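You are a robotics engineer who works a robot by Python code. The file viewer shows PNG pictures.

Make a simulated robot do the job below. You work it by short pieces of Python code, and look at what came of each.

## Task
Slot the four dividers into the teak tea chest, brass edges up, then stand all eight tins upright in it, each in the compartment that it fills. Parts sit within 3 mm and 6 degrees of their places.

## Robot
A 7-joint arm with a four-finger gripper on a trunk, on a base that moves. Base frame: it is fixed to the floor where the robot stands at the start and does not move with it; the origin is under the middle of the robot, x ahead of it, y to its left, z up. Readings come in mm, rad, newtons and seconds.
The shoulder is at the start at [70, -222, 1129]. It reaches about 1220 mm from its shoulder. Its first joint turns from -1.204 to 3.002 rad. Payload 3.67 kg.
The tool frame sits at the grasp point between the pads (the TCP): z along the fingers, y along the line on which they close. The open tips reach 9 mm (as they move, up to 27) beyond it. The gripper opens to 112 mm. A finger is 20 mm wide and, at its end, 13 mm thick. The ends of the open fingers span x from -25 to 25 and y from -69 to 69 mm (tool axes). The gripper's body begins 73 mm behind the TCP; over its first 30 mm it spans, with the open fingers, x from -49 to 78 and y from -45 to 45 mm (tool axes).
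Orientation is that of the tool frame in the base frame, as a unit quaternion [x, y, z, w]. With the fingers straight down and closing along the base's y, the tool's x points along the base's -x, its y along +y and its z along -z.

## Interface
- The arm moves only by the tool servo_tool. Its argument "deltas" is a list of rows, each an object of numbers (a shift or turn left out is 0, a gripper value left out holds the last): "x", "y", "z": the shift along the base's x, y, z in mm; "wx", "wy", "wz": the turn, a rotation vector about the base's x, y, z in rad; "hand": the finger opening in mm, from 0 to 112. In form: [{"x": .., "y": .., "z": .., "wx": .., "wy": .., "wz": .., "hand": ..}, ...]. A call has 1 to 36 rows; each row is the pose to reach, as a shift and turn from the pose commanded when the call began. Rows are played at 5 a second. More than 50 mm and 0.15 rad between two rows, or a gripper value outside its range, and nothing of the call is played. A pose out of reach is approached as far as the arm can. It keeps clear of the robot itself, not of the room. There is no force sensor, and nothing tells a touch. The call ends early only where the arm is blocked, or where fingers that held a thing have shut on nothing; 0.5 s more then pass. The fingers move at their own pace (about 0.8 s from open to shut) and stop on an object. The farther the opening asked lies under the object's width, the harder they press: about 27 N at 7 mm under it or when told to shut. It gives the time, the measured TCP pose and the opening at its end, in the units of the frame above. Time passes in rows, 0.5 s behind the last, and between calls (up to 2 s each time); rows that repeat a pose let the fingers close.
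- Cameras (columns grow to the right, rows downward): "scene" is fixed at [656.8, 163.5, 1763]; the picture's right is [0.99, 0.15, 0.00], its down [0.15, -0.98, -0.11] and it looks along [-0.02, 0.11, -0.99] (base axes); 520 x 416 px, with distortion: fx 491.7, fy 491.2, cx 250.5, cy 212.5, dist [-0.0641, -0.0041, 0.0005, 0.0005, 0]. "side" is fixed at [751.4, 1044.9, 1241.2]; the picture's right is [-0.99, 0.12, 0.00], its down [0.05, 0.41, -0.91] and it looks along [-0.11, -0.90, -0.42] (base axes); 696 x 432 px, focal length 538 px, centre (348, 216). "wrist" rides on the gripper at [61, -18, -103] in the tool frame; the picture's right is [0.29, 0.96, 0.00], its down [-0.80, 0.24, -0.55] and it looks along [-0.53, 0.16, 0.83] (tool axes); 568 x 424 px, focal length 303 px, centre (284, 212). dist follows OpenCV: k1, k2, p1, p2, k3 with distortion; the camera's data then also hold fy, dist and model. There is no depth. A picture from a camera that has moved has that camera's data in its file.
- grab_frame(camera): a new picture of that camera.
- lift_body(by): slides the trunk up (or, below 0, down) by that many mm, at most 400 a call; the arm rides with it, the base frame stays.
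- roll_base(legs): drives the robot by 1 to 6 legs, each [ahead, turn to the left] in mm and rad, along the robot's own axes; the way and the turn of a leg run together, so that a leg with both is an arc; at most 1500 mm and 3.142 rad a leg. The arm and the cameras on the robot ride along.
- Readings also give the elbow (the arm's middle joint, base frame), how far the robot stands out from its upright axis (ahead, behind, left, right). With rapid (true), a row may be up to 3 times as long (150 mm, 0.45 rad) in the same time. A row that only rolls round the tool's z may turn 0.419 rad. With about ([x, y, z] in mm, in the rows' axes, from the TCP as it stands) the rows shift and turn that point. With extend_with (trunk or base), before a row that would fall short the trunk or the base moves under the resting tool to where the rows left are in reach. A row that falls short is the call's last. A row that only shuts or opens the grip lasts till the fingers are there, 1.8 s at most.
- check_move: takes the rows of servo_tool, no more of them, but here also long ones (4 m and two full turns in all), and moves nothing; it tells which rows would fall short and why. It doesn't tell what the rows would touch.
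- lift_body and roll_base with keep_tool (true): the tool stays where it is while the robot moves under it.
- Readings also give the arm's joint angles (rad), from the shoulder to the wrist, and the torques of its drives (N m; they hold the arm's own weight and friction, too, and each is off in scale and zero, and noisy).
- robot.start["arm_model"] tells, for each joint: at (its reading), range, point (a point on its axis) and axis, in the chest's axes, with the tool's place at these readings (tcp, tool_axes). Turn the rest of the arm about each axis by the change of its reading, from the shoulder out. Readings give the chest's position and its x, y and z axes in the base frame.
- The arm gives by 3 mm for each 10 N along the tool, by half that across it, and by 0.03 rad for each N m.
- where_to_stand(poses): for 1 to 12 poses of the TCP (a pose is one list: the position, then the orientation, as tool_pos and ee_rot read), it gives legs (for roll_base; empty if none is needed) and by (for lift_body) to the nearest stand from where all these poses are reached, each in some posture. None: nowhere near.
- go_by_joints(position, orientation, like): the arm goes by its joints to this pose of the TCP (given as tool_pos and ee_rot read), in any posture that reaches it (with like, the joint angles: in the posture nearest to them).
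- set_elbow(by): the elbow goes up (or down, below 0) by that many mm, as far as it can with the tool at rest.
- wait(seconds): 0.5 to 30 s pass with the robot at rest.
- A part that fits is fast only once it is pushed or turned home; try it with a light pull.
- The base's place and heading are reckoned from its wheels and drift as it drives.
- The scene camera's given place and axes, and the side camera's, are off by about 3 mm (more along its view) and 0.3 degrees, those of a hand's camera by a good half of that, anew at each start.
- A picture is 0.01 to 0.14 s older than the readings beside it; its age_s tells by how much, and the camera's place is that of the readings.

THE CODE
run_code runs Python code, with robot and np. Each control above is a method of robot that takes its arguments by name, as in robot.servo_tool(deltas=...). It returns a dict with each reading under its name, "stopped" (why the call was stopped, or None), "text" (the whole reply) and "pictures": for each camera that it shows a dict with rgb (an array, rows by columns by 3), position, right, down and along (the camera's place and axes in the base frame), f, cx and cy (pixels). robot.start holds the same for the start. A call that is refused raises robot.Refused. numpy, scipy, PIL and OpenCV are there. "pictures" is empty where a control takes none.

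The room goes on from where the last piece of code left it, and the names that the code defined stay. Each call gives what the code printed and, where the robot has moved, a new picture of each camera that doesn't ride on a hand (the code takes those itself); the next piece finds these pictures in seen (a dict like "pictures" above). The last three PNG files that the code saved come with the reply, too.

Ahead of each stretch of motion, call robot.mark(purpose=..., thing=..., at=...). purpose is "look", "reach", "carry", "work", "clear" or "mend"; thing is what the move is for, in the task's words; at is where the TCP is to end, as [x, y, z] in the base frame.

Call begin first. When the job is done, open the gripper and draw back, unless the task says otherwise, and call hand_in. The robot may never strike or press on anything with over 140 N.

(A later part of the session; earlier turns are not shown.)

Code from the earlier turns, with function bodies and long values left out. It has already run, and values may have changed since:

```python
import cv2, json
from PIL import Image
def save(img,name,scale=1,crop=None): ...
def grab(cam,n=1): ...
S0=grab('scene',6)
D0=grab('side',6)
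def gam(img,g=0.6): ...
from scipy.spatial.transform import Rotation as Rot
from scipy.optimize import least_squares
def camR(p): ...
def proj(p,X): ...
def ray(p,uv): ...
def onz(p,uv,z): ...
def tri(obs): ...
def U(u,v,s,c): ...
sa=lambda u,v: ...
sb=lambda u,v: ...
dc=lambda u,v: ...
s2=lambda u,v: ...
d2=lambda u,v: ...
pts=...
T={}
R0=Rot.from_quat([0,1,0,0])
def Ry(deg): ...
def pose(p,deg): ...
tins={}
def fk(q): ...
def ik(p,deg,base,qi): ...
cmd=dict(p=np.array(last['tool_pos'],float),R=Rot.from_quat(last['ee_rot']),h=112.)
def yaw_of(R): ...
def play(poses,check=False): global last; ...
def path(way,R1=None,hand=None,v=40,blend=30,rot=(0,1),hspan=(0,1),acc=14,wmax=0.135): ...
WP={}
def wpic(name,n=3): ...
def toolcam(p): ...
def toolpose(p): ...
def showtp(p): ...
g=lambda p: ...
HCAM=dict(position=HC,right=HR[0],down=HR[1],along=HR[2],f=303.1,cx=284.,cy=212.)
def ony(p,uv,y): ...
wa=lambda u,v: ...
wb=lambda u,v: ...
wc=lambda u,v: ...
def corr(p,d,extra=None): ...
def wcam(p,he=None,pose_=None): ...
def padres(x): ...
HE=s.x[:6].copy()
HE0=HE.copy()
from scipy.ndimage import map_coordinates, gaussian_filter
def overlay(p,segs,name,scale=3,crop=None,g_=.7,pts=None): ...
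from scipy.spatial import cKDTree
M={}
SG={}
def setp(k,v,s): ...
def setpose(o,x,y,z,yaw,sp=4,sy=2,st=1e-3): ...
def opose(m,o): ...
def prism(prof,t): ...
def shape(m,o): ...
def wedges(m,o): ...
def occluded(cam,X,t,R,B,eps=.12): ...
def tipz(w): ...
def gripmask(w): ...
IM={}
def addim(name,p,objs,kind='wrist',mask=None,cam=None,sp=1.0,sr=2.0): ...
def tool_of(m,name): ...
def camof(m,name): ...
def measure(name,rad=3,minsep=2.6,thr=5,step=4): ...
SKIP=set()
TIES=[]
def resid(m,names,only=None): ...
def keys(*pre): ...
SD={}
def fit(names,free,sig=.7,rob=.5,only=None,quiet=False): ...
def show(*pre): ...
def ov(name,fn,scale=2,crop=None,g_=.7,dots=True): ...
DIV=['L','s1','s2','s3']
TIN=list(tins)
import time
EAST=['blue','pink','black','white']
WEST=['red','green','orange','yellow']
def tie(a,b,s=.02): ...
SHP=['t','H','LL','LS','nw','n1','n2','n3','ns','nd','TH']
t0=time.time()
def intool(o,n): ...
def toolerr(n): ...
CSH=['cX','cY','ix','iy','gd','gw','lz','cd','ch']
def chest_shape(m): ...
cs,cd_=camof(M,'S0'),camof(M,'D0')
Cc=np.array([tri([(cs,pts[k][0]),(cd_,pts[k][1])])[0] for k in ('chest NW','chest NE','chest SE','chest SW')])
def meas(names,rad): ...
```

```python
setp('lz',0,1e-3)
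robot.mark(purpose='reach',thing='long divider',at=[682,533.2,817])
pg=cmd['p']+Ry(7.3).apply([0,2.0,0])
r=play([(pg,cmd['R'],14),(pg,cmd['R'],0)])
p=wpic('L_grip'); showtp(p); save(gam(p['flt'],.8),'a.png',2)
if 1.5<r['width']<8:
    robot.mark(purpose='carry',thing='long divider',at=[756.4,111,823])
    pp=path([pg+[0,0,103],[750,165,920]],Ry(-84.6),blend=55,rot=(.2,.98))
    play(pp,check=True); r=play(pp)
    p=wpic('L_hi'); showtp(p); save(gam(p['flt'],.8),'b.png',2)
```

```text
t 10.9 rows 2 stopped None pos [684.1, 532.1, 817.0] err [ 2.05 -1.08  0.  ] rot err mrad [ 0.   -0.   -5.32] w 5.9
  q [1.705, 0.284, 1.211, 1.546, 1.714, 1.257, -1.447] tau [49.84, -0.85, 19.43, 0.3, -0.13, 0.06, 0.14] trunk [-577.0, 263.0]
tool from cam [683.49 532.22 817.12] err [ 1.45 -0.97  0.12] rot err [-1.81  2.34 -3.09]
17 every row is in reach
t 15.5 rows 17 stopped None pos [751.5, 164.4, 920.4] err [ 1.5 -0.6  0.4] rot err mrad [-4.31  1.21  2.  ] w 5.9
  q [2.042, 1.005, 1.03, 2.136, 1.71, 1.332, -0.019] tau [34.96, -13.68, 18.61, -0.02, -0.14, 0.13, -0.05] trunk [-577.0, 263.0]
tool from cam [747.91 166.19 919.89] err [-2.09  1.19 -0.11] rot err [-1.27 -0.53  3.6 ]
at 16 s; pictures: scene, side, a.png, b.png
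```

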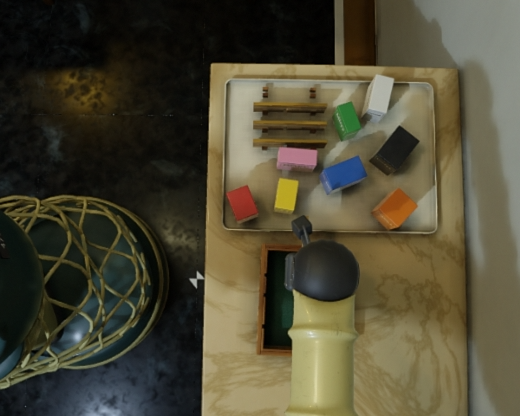

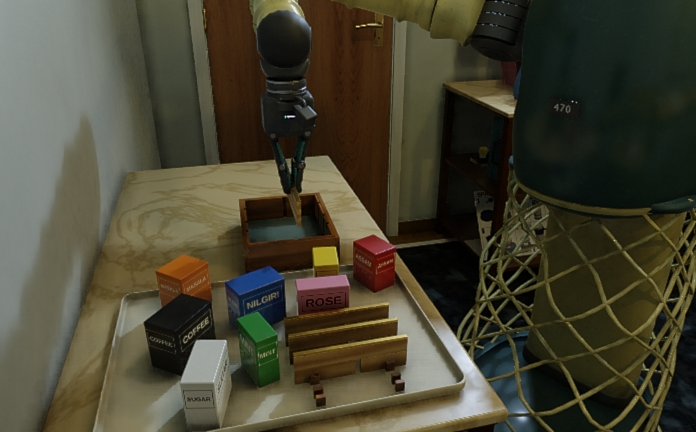

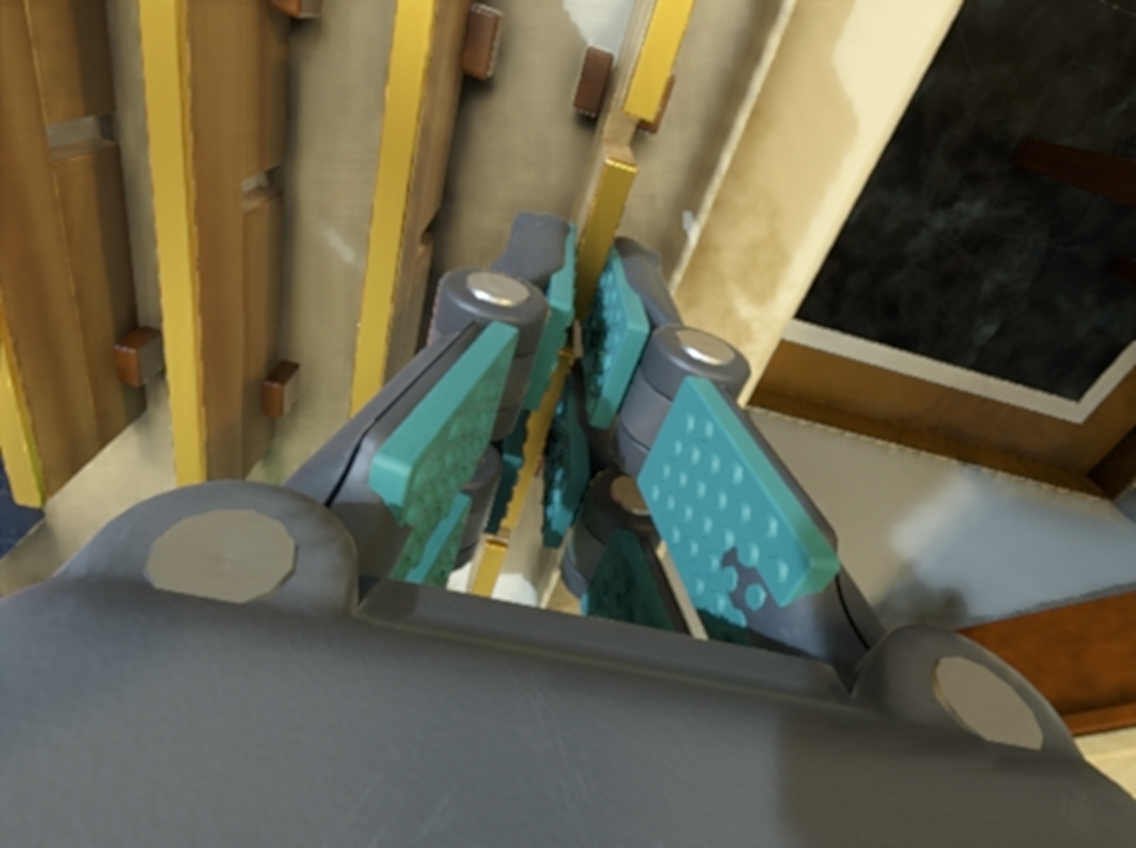

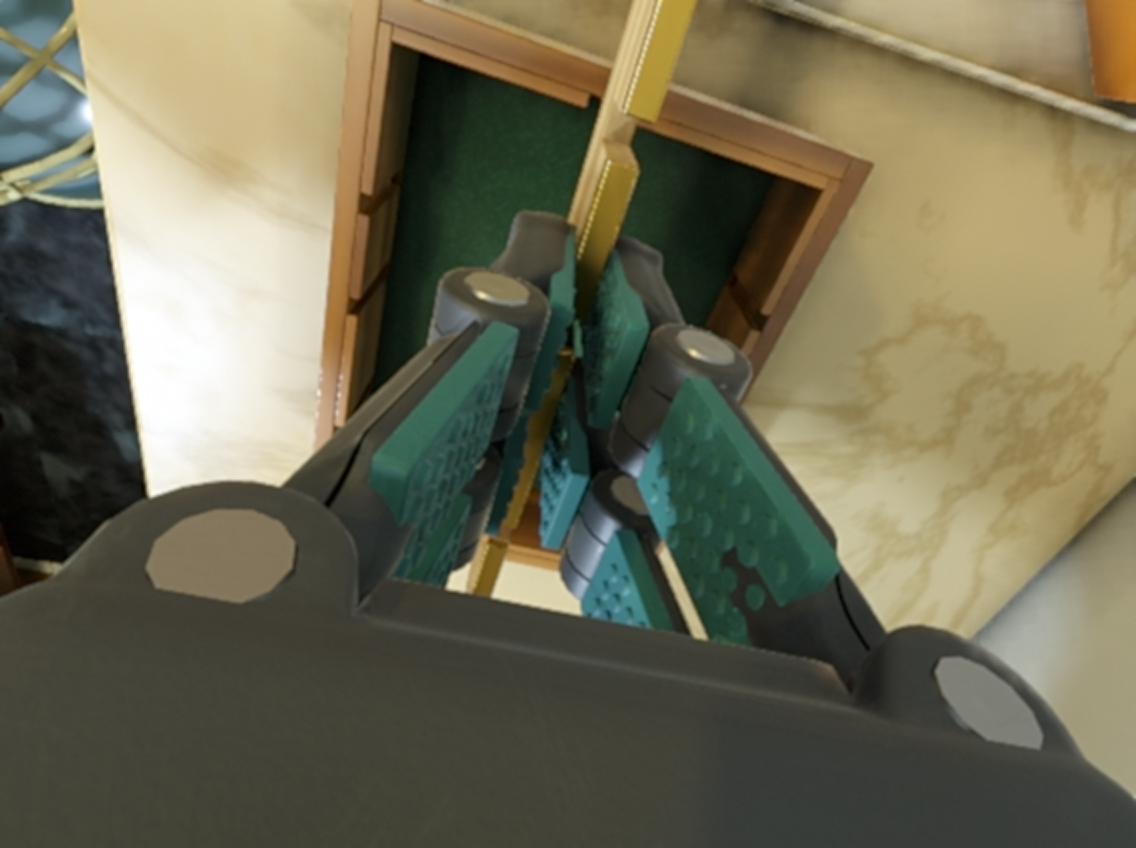

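```python
CUR=[None]; R0m=R0.as_matrix()
opose0=opose
def opose(m,o):
    t,R=opose0(m,o)
    if '@h' in o:
        tt,TR=tool_of(m,IM[CUR[0]].get('tool',CUR[0])); F=TR@R0m.T; return tt+F@t,F@R
    return t,R
measure0=measure
def measure(name,*a,**k): CUR[0]=name; return measure0(name,*a,**k)
def resid(m,names,only=None):
    out=[]; E={}
    for n in names:
        c=camof(m,n); CUR[0]=n
        for o,A in IM[n]['obs'].items():
            if only is not None and o not in only: continue
            if o not in E or '@h' in o: E[o]=wedges(m,o)
            e=E[o][A[:,0].astype(int)]; X=e[:,0]+A[:,1:2]*(e[:,1]-e[:,0])
            out.append(((proj(c,X)-A[:,2:4])*A[:,4:6]).sum(1)*A[:,6])
    return np.concatenate(out)
OFF=np.array([1.3,-0.3,0.2])
def poly(mask,P,v):
    m=mask.astype(np.uint8); cv2.fillPoly(m,[np.round(np.array(P)/2).astype(np.int32)],v); return m>0
def addw(name,objs):
    p=WP[name]; addim(name,p,objs,sp=.7,sr=1.4); t,R=toolpose(p)
    IM[name]['tp']=((t+p['read']['tool_pos']+p['cmd']['p']+OFF)/3, Rot.from_quat([Rot.from_matrix(R).as_quat(),p['read']['ee_rot']]).mean().as_matrix())
    if p['read']['width']<8:
        IM[name]['mask']=poly(IM[name]['mask'],[(478,537),(512,538),(520,552),(500,590),(460,585)],0)
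        IM[name]['mask']=poly(IM[name]['mask'],[(570,200),(630,200),(612,245),(600,272),(580,262)],0)
addw('L_above',DIV+TIN); addw('L_pre',DIV+TIN)
setpose('L@h',-0.7,0,-8.7,0,sp=2,sy=.3,st=.5); SG['L@h.y']=(0,.3)
addw('L_grip',['L@h']+DIV[1:]+TIN); addw('L_hi',['L@h','C']+TIN)
D4=grab('side',4)
for rad,rob in ((5,1.5),(3,1)):
    meas(['L_grip','L_hi'],rad); fit(['L_grip','L_hi'],keys('L@h','L_grip','L_hi'),rob=rob)
show('L@h','L_grip','L_hi')
for rad,rob in ((2.5,.6),(2,.5)):
    meas(IM,rad); fit(list(IM),keys(*SHP,*DIV,*TIN,*CSH,'C','scene','side','he','L_above','L_pre','L@h','L_grip','L_hi'),rob=rob)
show(*SHP,*CSH,'C','L@h','he')
for n in ('L_above','L_pre','L_grip','L_hi'): toolerr(n)
CUR[0]='L_hi'; ov('L_hi','a.png',4,(140,0,450,310)); ov('L_grip','b.png',2)
```

```text
n 1001 median |r| px 0.356
n 1025 median |r| px 0.36
L@h x=-0.51(0.09) y=0.30(0.08) z=-8.96(0.43) a=-0.10(0.06) r=-0.02(0.10) p=-0.13(0.32)
L_grip 0=0.73(0.14) 1=-0.47(0.04) 2=0.51(0.12) 3=-0.28(0.72) 4=0.29(1.04) 5=1.34(0.59)
L_hi 0=0.86(0.15) 1=1.14(0.12) 2=-1.60(0.12) 3=-0.76(0.90) 4=-2.54(1.05) 5=0.75(0.57)
n 3764 median |r| px 0.196
n 3977 median |r| px 0.201
t t=5.71(0.03)
H H=45.54(0.15)
LL LL=193.90(0.68)
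LS LS=148.42(0.45)
nw nw=7.47(0.10)
n1 n1=-44.86(0.22)
n2 n2=-6.80(0.25)
n3 n3=52.01(0.33)
ns ns=-7.95(0.14)
nd nd=23.20(0.24)
TH TH=71.01(0.25)
cX cX=165.05(0.40)
cY cY=211.68(0.51)
ix ix=141.85(0.34)
iy iy=187.39(0.48)
gd gd=4.08(0.18)
gw gw=7.07(0.29)
lz 
cd cd=45.47(0.40)
ch ch=57.26(0.53)
C x=763.32(0.62) y=111.02(0.74) z=814.88(0.86) a=5.34(0.10)
L@h x=-0.65(0.54) y=0.07(0.23) z=-8.76(0.91) a=-0.00(0.09) r=0.18(0.13) p=0.26(0.34)
he 0=-1.86(0.48) 1=2.70(0.23) 2=-1.06(0.81) 3=0.20(1.00) 4=0.11(1.23) 5=0.02(1.27)
L_above tool [681.43 532.07 894.47] vs cmd [ 1.43  1.07 -0.53] [ 0.34  0.56 -0.35] vs read [1.23 0.37 1.67] vs cam [0.2  0.66 0.23]
L_pre tool [684.49 530.4  818.37] vs cmd [ 2.19 -0.8   1.37] [-1.21  0.41  4.87] vs read [-0.31  0.1  -0.13] vs cam [0.12 0.31 0.44]
L_grip tool [683.7  532.28 817.52] vs cmd [ 1.65 -0.91  0.52] [-1.06  0.96 -3.81] vs read [-0.4   0.18  0.52] vs cam [ 0.05 -0.12  0.41]
L_hi tool [750.55 165.27 919.43] vs cmd [ 0.55  0.27 -0.57] [-2.72  0.22  3.21] vs read [-0.95  0.87 -0.97] vs cam [ 0.32  0.17 -0.73]
at 16 s; pictures: a.png, b.png
```

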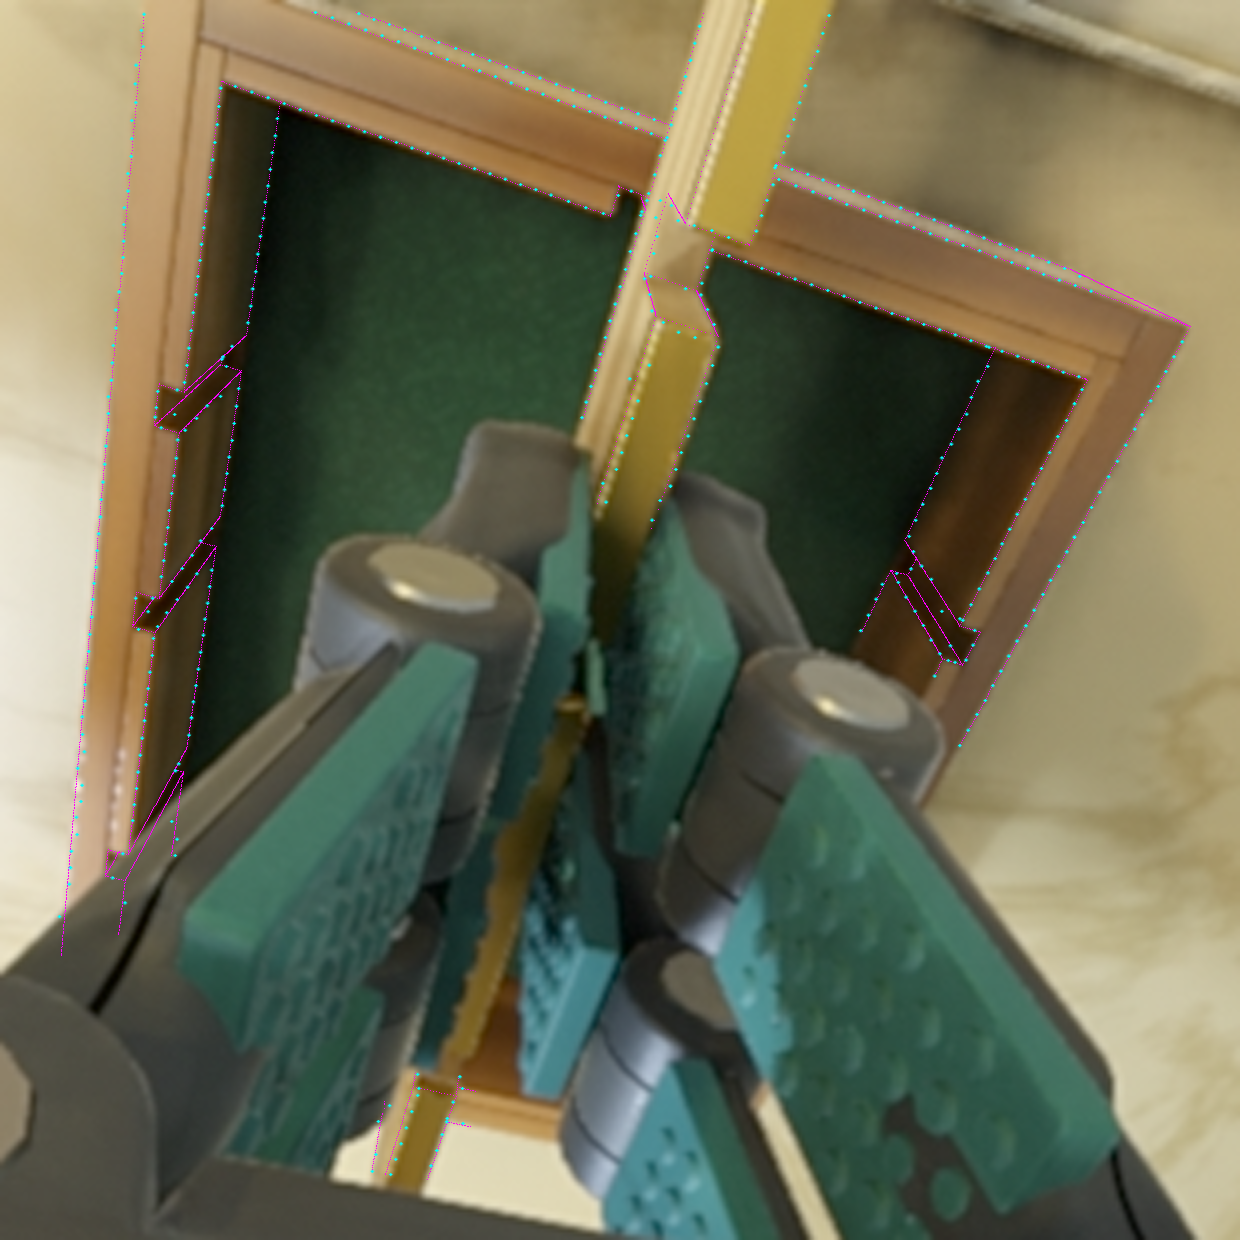

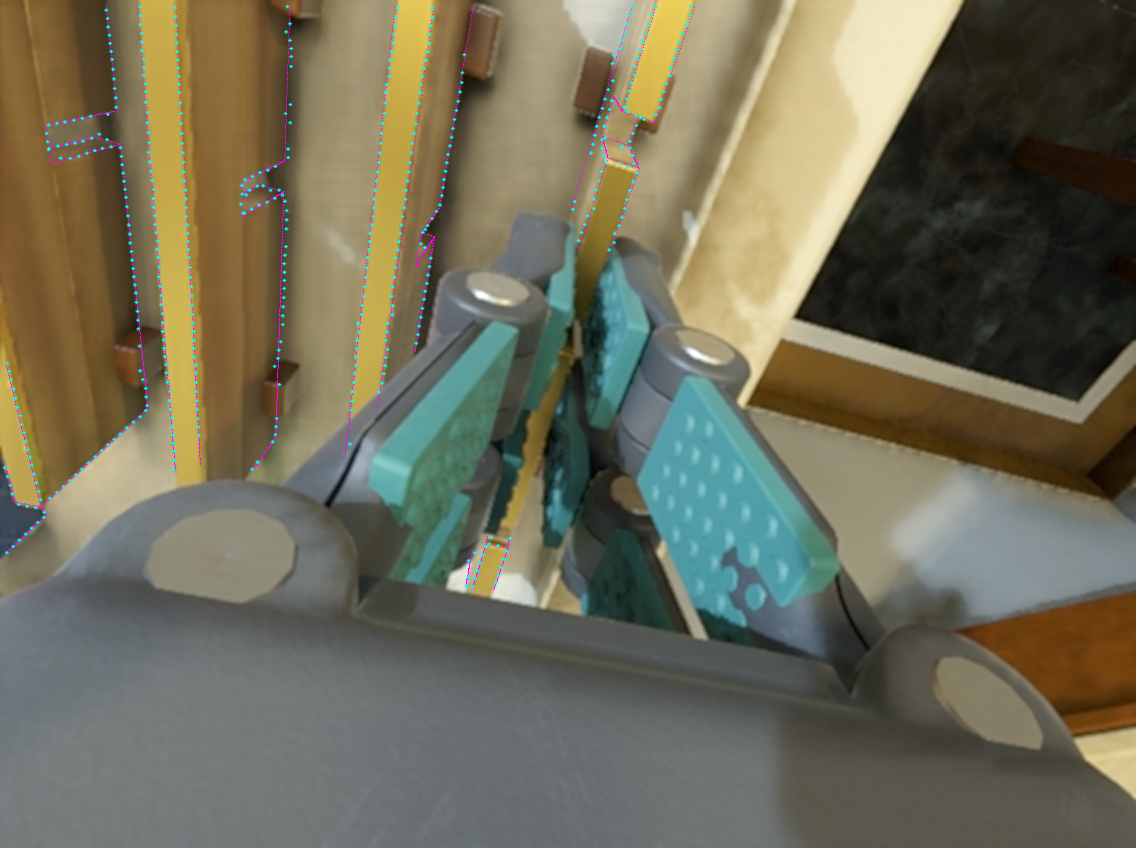

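```python
def Rz(d): return Rot.from_euler('z',d,degrees=True).as_matrix()
def target_tool(h,loc,yaw,up):
    """tool pose that puts held thing h with its top centre at chest-frame loc (+up), turned by yaw to the chest"""
    ct,cR=opose0(M,'C'); ht,hR=opose0(M,h); F=cR@Rz(yaw)@hR.T
    return ct+cR@np.array(loc,float)+[0,0,up]-F@ht, Rot.from_matrix(F@R0m)
def gap(h,n,loc,yaw):
    CUR[0]=n; t,R=opose(M,h); ct,cR=opose0(M,'C'); o=h.split('@')[0]
    if o in DIV:
        L=M['LL' if o=='L' else 'LS']/2; P=np.array([(-L,0,-M['H']),(L,0,-M['H']),(0,0,0)])
    else:
        L,W=M[o+'.L']/2,M[o+'.W']/2; P=np.array([(-L,-W,-M['TH']),(-L,W,-M['TH']),(L,W,-M['TH']),(L,-W,-M['TH']),(0,0,0)])
    d=(P@R.T+t-ct)@cR-(P@Rz(yaw).T+loc); print('off its place (bottom ends, top):',*d); return d
locL=[M['ns'],0,M['H']-M['cd']]
tp,tR=target_tool('L@h',locL,-90,M['cd']+9); print(tp,yaw_of(tR),(tR*Ry(yaw_of(tR)).inv()).as_rotvec()*1000)
robot.mark(purpose='carry',thing='long divider',at=[755.4,110,823.6])
tp=tp-[.8,0,0]
r=play(path([tp+[0,0,25],tp],Ry(yaw_of(tR)-.1),blend=25,v=20,acc=6))
p=wpic('L_lo'); showtp(p)
addw('L_lo',['L@h','C']+TIN)
def track(n,free=(),rads=(5,3,2)):
    for rad in rads:
        meas([n],rad); fit([n],keys(n,*free),rob=rad/4,quiet=rad!=rads[-1])
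    toolerr(n)
track('L_lo'); show('L_lo'); gap('L@h','L_lo',locL,-90)
ov('L_lo','a.png',2)
D5=grab('side',6); save(gam(D5['flt'],.6),'b.png',9,(230,170,350,280))
```

```text
[755.42 109.67 878.18] -84.66172642308733 [-4.76  2.69 -0.01]
t 17.3 rows 7 stopped None pos [754.3, 109.9, 877.9] err [-0.32  0.23 -0.28] rot err mrad [-4.3   1.22  4.82] w 5.9
  q [2.018, 1.124, 0.983, 2.189, 1.621, 1.319, -0.063] tau [31.15, -14.06, 18.44, 1.87, -0.18, 0.12, 0.06] trunk [-577.0, 263.0]
tool from cam [753.07 109.91 878.38] err [-1.55  0.24  0.2 ] rot err [-2.65 -0.9   5.03]
n 475 median |r| px 0.124
L_lo tool [754.24 110.08 878.98] vs cmd [-0.38  0.41  0.8 ] [-3.4  -0.39  5.68] vs read [-0.06  0.18  1.08] vs cam [-0.19  0.35  0.76]
L_lo 0=-0.19(0.12) 1=0.35(0.12) 2=0.76(0.08) 3=0.08(1.05) 4=-0.55(1.16) 5=0.76(0.57)
off its place (bottom ends, top): [-1.34  0.57 55.38] [-0.58  0.57 55.18] [-1.11  0.52 55.28]
at 17 s; pictures: scene, side, a.png, b.png
```

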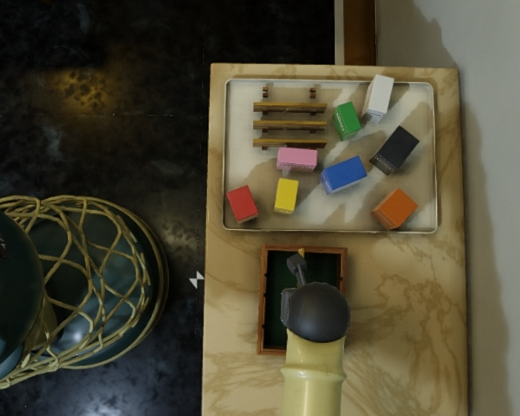

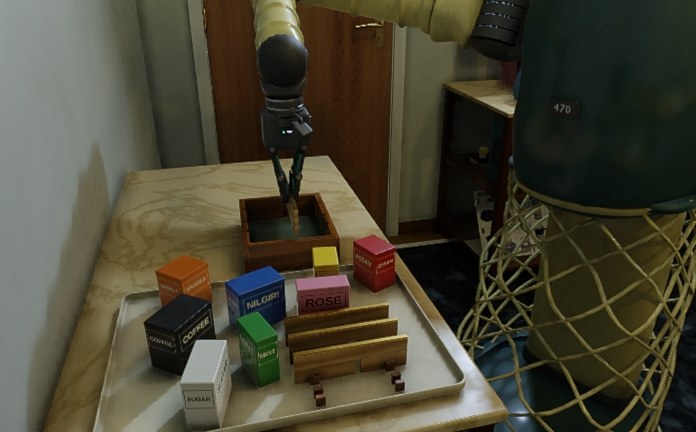

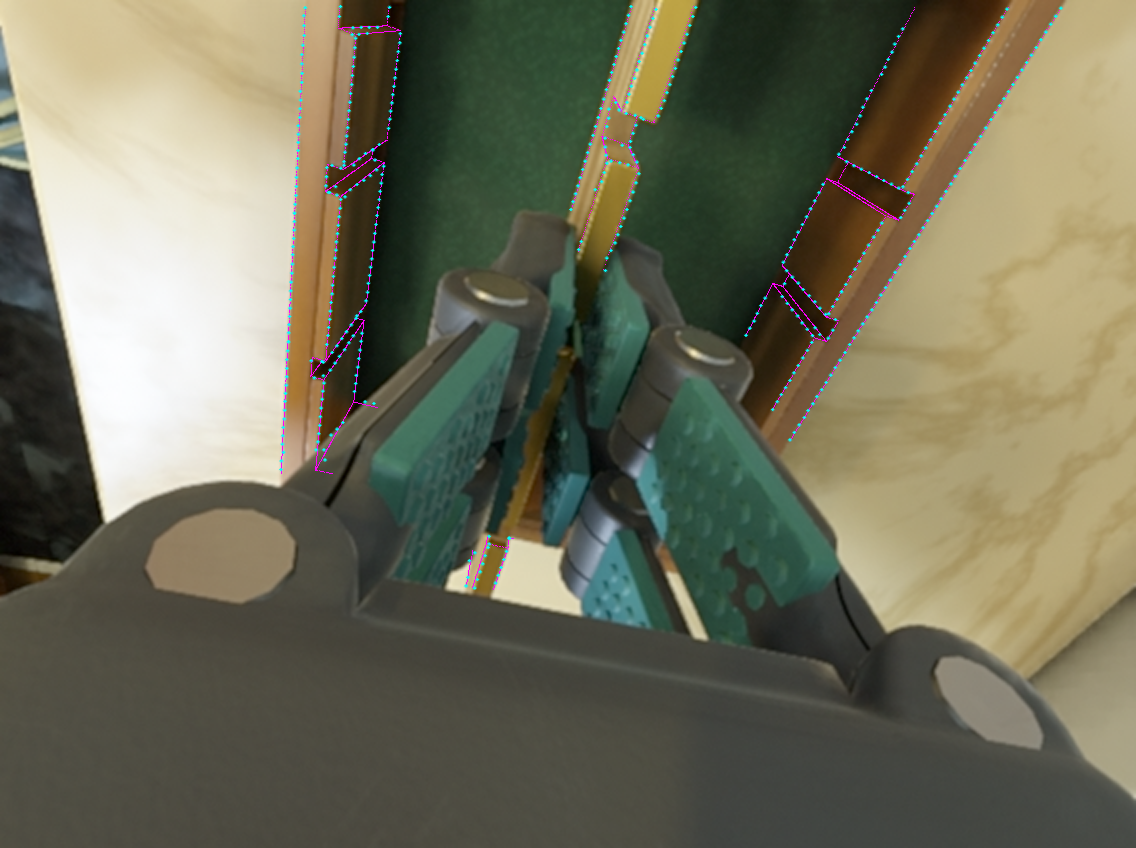

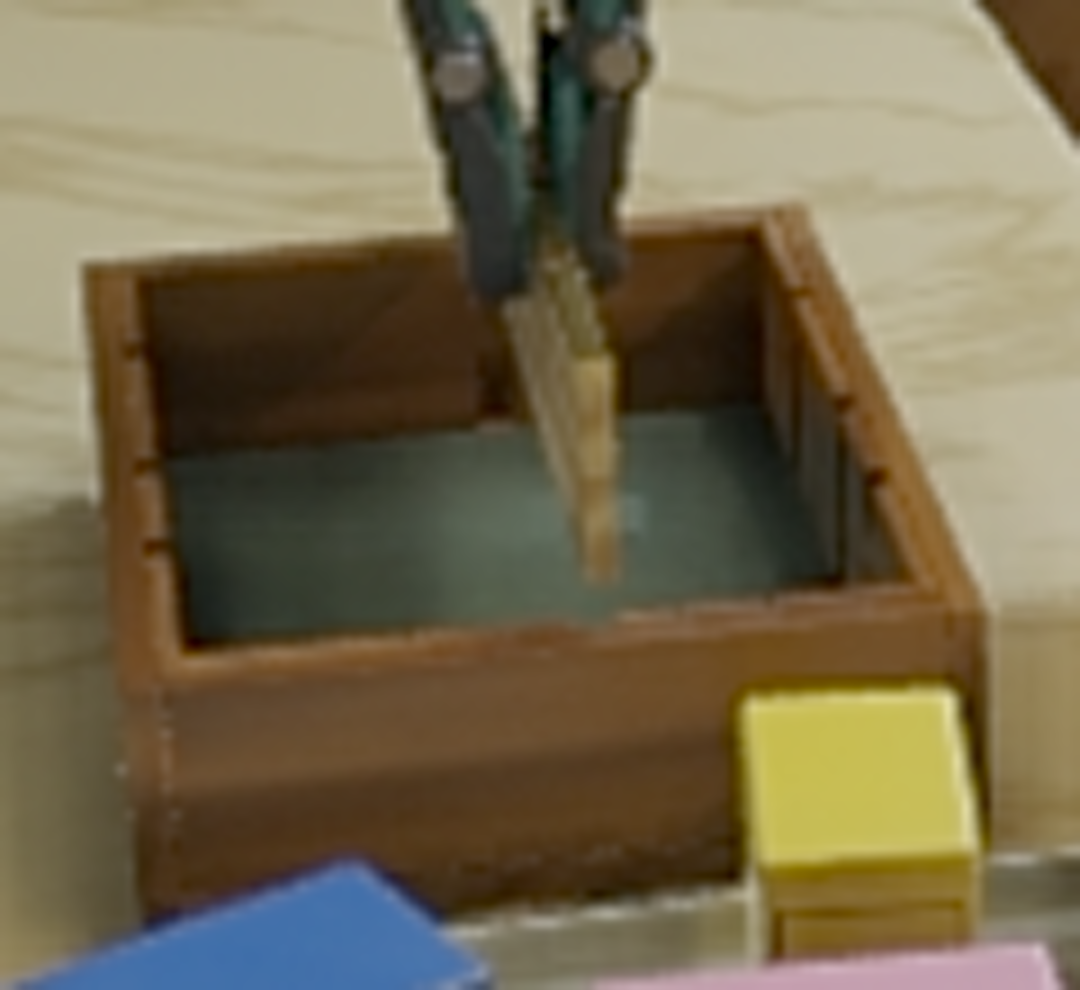

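```python
WN=['L_above','L_pre','L_grip','L_hi','L_lo']
meas(IM,2); fit(list(IM),keys(*SHP,*DIV,*TIN,*CSH,'C','scene','side','he','L@h',*WN),rob=.5)
show(*SHP,*CSH,'C','L@h','he')
d=gap('L@h','L_lo',locL,-90)
def nudge(h,n,loc,yaw,dz,v=8,gain=1.,rows=None,ygain=1.):
    """go down by dz, taking out the measured sideways and yaw error on the way"""
    CUR[0]=n; t,R=opose(M,h); ct,cR=opose0(M,'C'); o=h.split('@')[0]; H=M['H'] if o in DIV else M['TH']
    b=t+R@[0,0,-H]; goal=ct+cR@np.array(loc,float); Q=(cR@Rz(yaw)).T@R; ea=np.degrees(np.arctan2(Q[1,0],Q[0,0]))*ygain
    tt,_=tool_of(M,n); b2=tt+Rz(-ea)@(b-tt); e=(goal-b2)*gain; e[2]=0
    print('correction',e,-ea)
    R1=Rot.from_euler('z',-ea,degrees=True)*cmd['R']; k=rows or max(2,int(np.ceil(abs(dz)/v)))
    return [(cmd['p']+e+[0,0,-dz*(i+1)/k],R1,None) for i in range(k)]
r=play(nudge('L@h','L_lo',locL,-90,d[:2,2].min()-M['cd']-2.0))
p=wpic('L_lo2'); addw('L_lo2',['L@h','C']+TIN); track('L_lo2'); d=gap('L@h','L_lo2',locL,-90)
D5=grab('side',6); save(gam(D5['flt'],.6),'b.png',9,(230,170,350,280))
```

```text
n 4449 median |r| px 0.187
t t=5.71(0.03)
H H=45.57(0.14)
LL LL=193.85(0.68)
LS LS=148.47(0.44)
nw nw=7.51(0.09)
n1 n1=-44.79(0.20)
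n2 n2=-6.80(0.21)
n3 n3=52.14(0.28)
ns ns=-7.96(0.14)
nd nd=23.16(0.25)
TH TH=71.01(0.24)
cX cX=165.05(0.36)
cY cY=211.66(0.47)
ix ix=141.90(0.31)
iy iy=187.36(0.45)
gd gd=4.04(0.10)
gw gw=7.23(0.14)
lz 
cd cd=45.55(0.28)
ch ch=57.26(0.53)
C x=763.36(0.51) y=110.88(0.64) z=814.68(0.84) a=5.32(0.08)
L@h x=-0.71(0.52) y=0.13(0.23) z=-8.53(0.88) a=-0.05(0.09) r=-0.13(0.10) p=0.50(0.29)
he 0=-1.86(0.46) 1=2.61(0.23) 2=-1.13(0.80) 3=-0.16(0.94) 4=0.06(1.06) 5=-0.05(1.23)
off its place (bottom ends, top): [-1.44  0.79 55.97] [-0.81  0.79 54.95] [-1.02  0.55 55.46]
correction [ 1.19 -0.68  0.  ] -0.1884860873785356
t 18.1 rows 2 stopped None pos [757.5, 109.2, 870.5] err [ 1.69  0.21 -0.28] rot err mrad [-4.18 -1.6  -0.37] w 5.9
  q [2.007, 1.122, 0.976, 2.182, 1.611, 1.307, -0.058] tau [31.43, -13.98, 17.8, 2.32, -0.1, 0.08, 0.02] trunk [-577.0, 263.0]
n 495 median |r| px 0.113
L_lo2 tool [756.41 109.32 870.73] vs cmd [ 0.6   0.33 -0.05] [-3.01 -1.45  0.12] vs read [-1.09  0.12  0.23] vs cam [-0.42  0.12 -0.3 ]
off its place (bottom ends, top): [ 1.49  0.02 48.  ] [ 0.45  0.03 46.92] [ 1.02 -0.23 47.46]
at 18 s; pictures: scene, side, b.png
```

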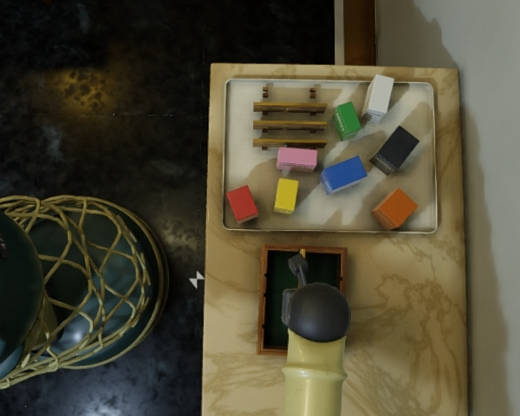

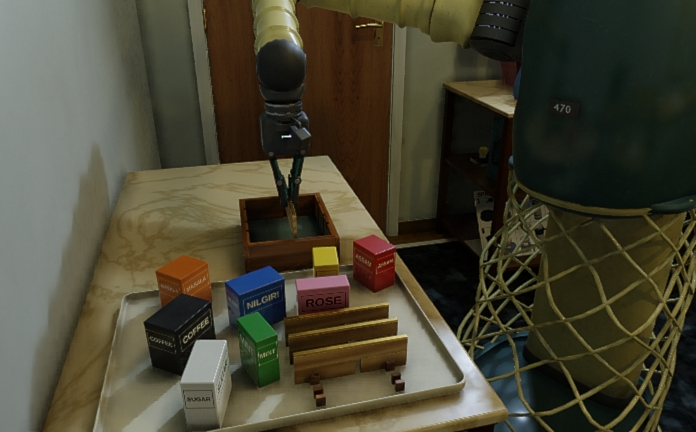

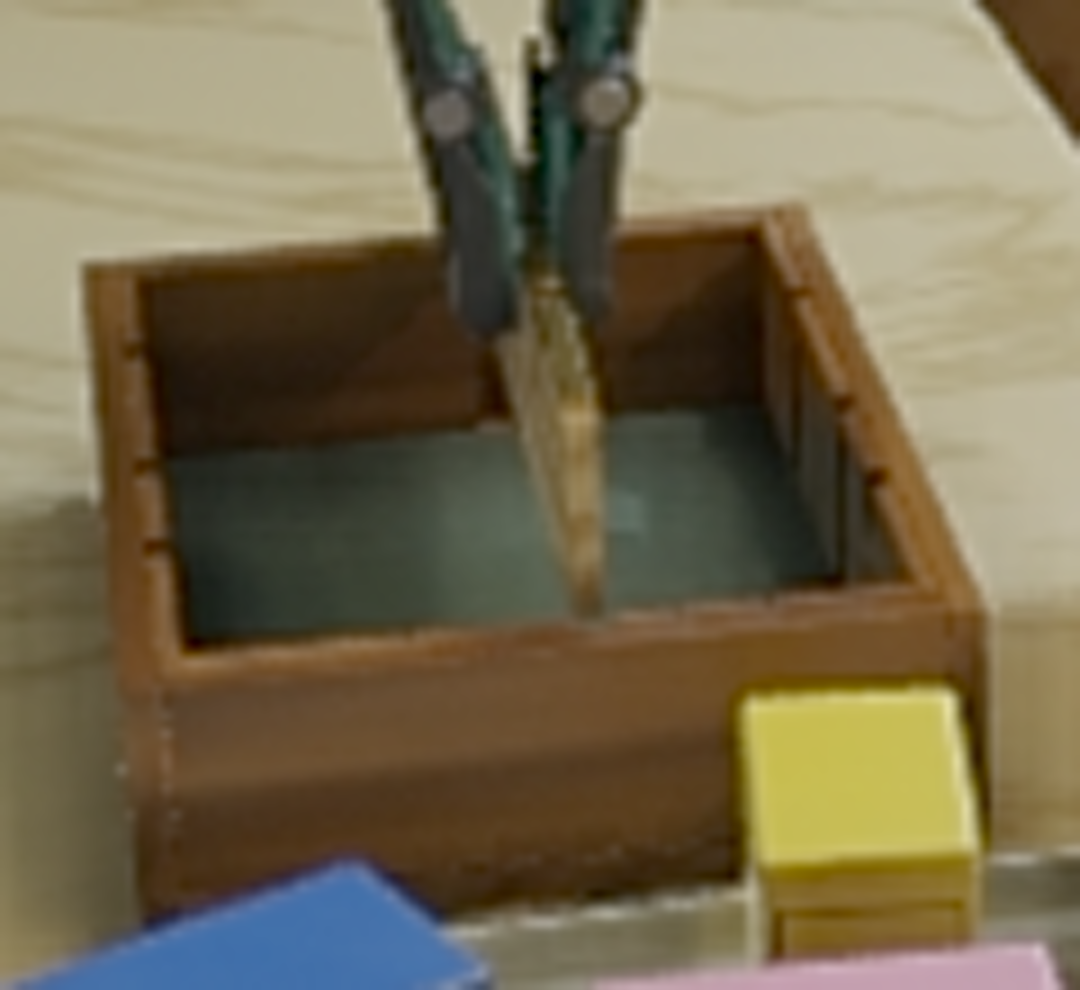

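```python
r=play(nudge('L@h','L_lo2',locL,-90,0.8,gain=.5,ygain=.4,rows=1))
p=wpic('L_lo3'); addw('L_lo3',['L@h','C']+TIN); track('L_lo3'); d=gap('L@h','L_lo3',locL,-90)
D5=grab('side',6); save(gam(D5['flt'],.6),'b.png',9,(230,170,350,280))
```

```text
correction [-0.48 -0.06  0.  ] 0.12282654213152538
t 18.6 rows 1 stopped None pos [757.0, 108.7, 870.1] err [ 1.67 -0.23  0.12] rot err mrad [-4.18 -1.61 -2.52] w 5.9
  q [2.007, 1.124, 0.974, 2.183, 1.609, 1.307, -0.058] tau [31.17, -13.64, 18.44, 1.62, -0.09, 0.1, 0.04] trunk [-577.0, 263.0]
n 499 median |r| px 0.117
L_lo3 tool [755.82 108.84 870.28] vs cmd [ 0.49 -0.09  0.3 ] [-2.9  -1.41 -2.03] vs read [-1.18  0.14  0.18] vs cam [-0.59 -0.25  0.32]
off its place (bottom ends, top): [ 0.86 -0.39 47.56] [-0.18 -0.39 46.46] [ 0.39 -0.65 47.01]
at 19 s; pictures: scene, side, b.png
```

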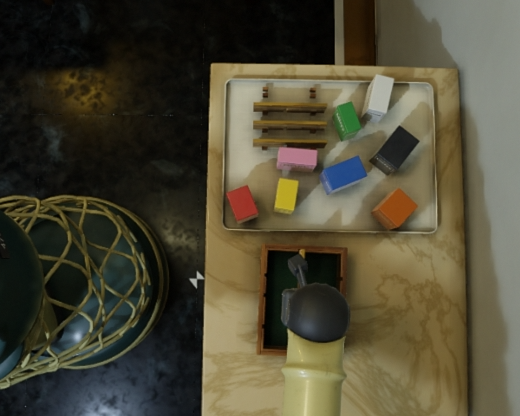

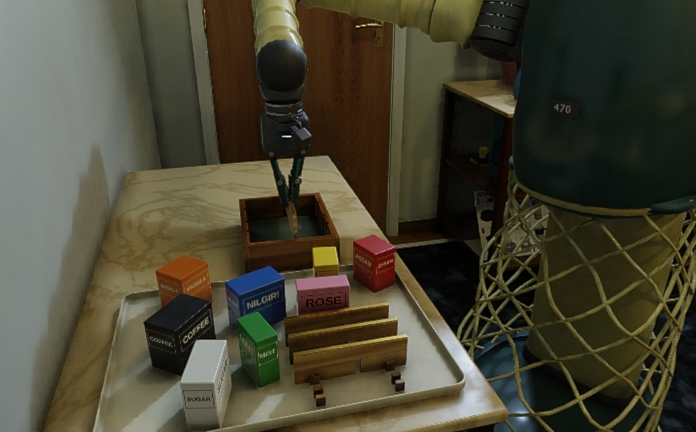

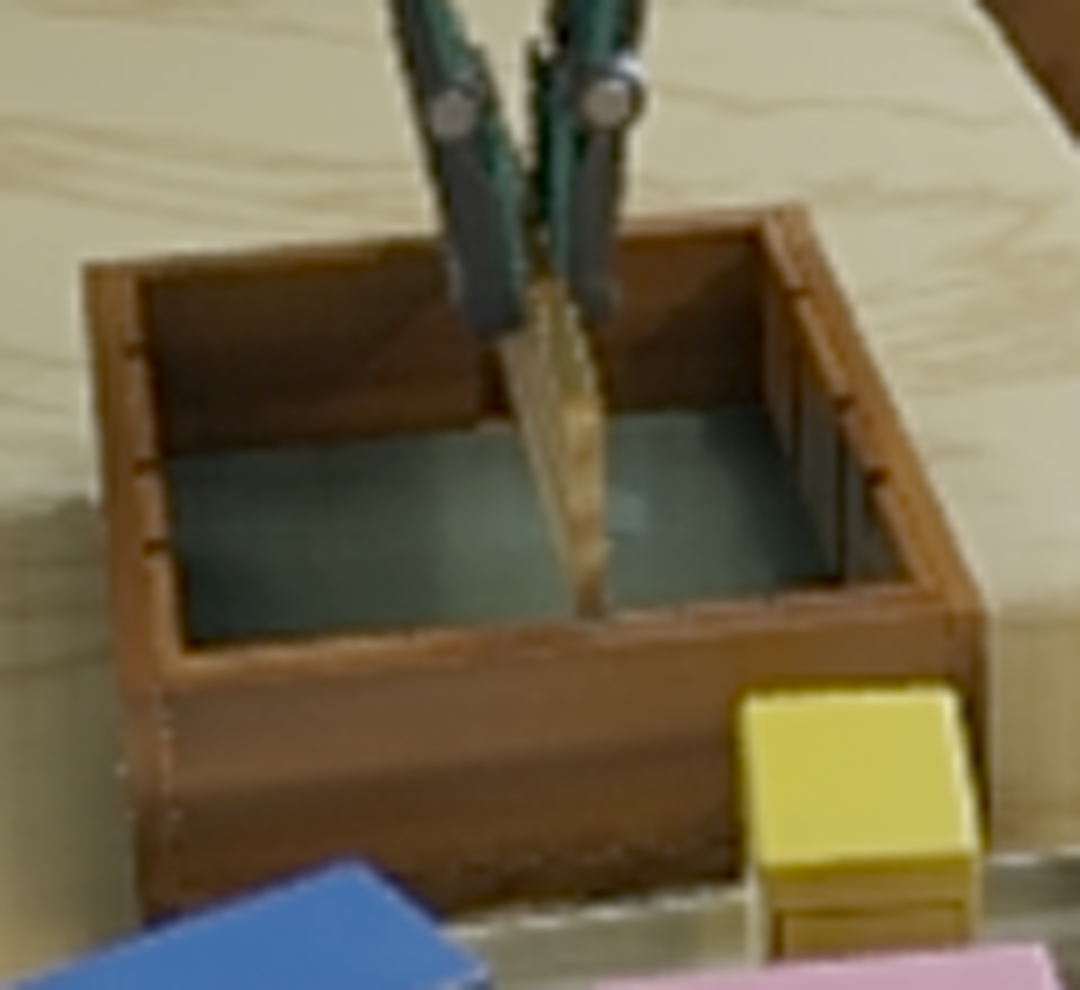

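```python
r=play(nudge('L@h','L_lo3',locL,-90,5.0,gain=.9,ygain=.3,rows=3))
p=wpic('L_in'); addw('L_in',['L@h','C']+TIN); track('L_in'); d=gap('L@h','L_in',locL,-90)
D5=grab('side',6); save(gam(D5['flt'],.6),'b.png',9,(230,170,350,280)); ov('L_in','a.png',2)
```

```text
correction [-0.34  0.32  0.  ] 0.0921778425118232
t 19.4 rows 3 stopped None pos [754.3, 109.7, 864.3] err [-0.69  0.45 -0.68] rot err mrad [-4.18 -1.61 -4.13] w 5.9
  q [2.002, 1.121, 0.97, 2.185, 1.602, 1.3, -0.054] tau [31.16, -13.23, 18.17, 1.92, -0.05, 0.25, -0.01] trunk [-577.0, 263.0]
n 501 median |r| px 0.108
L_in tool [755.03 109.18 865.2 ] vs cmd [ 0.04 -0.07  0.22] [-2.85 -1.52 -3.11] vs read [ 0.73 -0.52  0.9 ] vs cam [ 0.39 -0.17  0.15]
off its place (bottom ends, top): [ 0.06  0.02 42.48] [-0.88  0.03 41.38] [-0.36 -0.24 41.93]
at 19 s; pictures: scene, side, b.png, a.png
```

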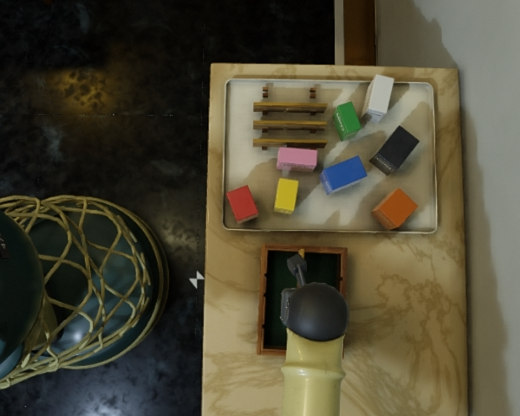

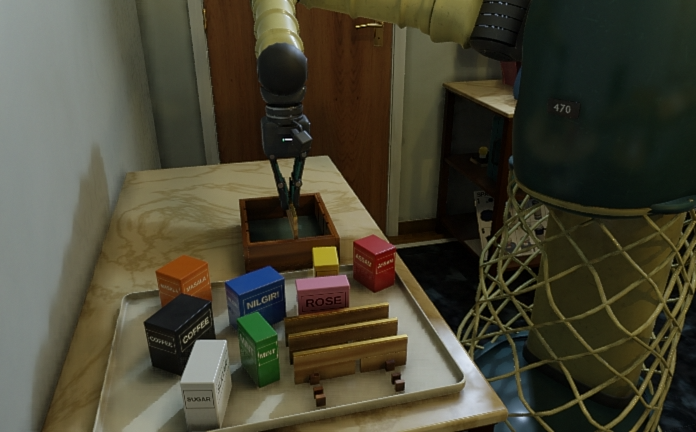

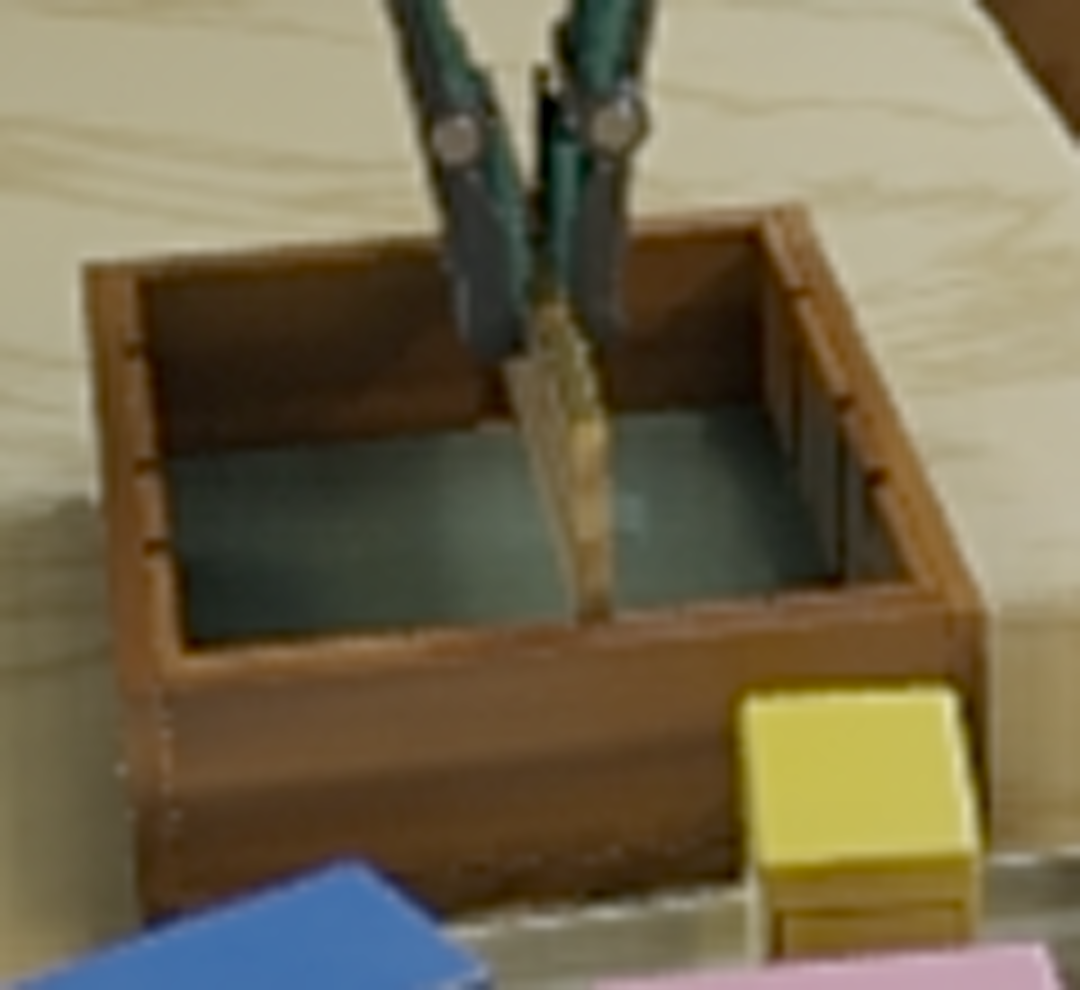

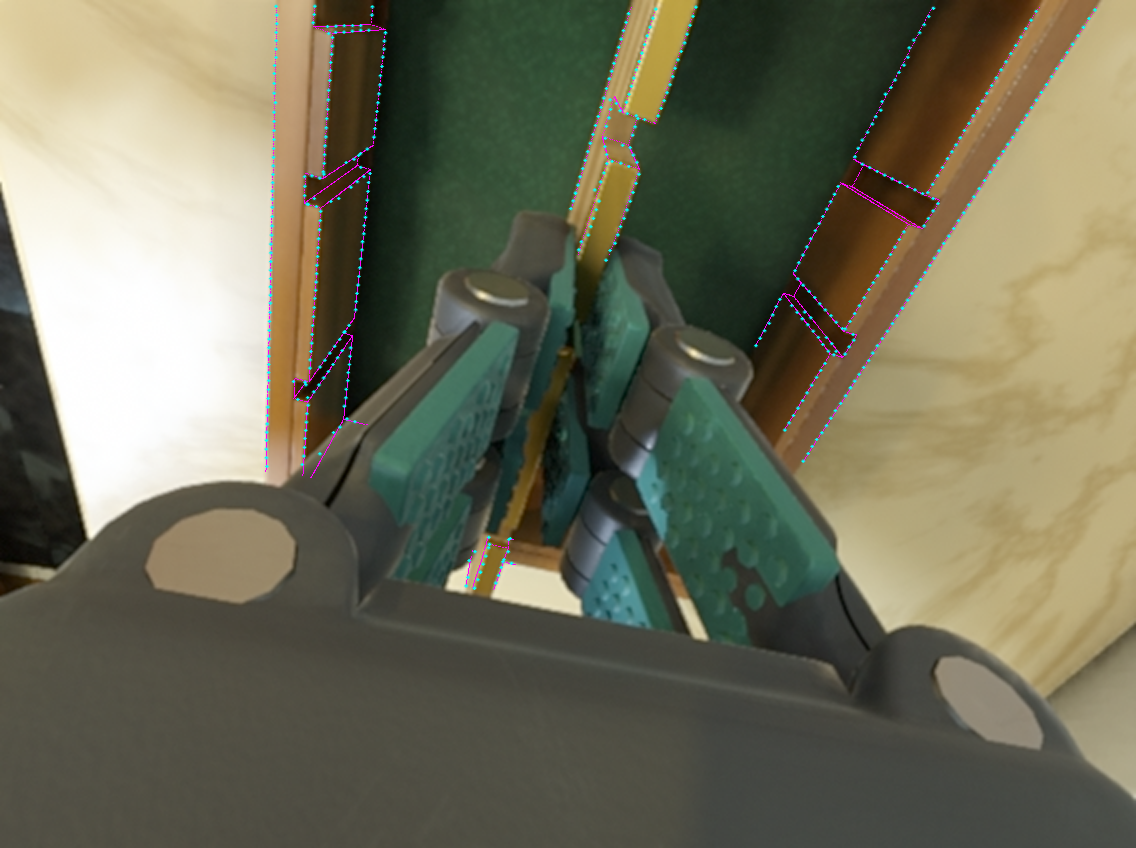

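```python
robot.mark(purpose='work',thing='long divider',at=[755.2,109.3,822])
r=play(path([cmd['p']+[.3,0,-43.0]],v=10,acc=4))
p=wpic('L_home'); addw('L_home',['L@h','C']+TIN); track('L_home'); d=gap('L@h','L_home',locL,-90)
D5=grab('side',6); save(gam(D5['flt'],.6),'b.png',9,(230,170,350,280)); ov('L_home','a.png',2)
```

```text
t 21.0 rows 7 stopped None pos [755.2, 108.9, 823.9] err [-0.09 -0.35  1.92] rot err mrad [-1.35 -1.48 -2.77] w 5.9
  q [1.948, 1.105, 0.934, 2.169, 1.543, 1.236, -0.042] tau [29.73, -13.59, 16.49, 0.81, -0.69, 0.72, 0.13] trunk [-577.0, 263.0]
n 543 median |r| px 0.164
L_home tool [755.84 109.6  823.63] vs cmd [0.55 0.35 1.65] [-0.63 -1.29 -1.34] vs read [ 0.64  0.7  -0.27] vs cam [0.18 0.19 0.23]
off its place (bottom ends, top): [0.73 0.48 1.13] [ 0.13  0.49 -0.41] [0.48 0.13 0.36]
at 21 s; pictures: scene, side, b.png, a.png
```

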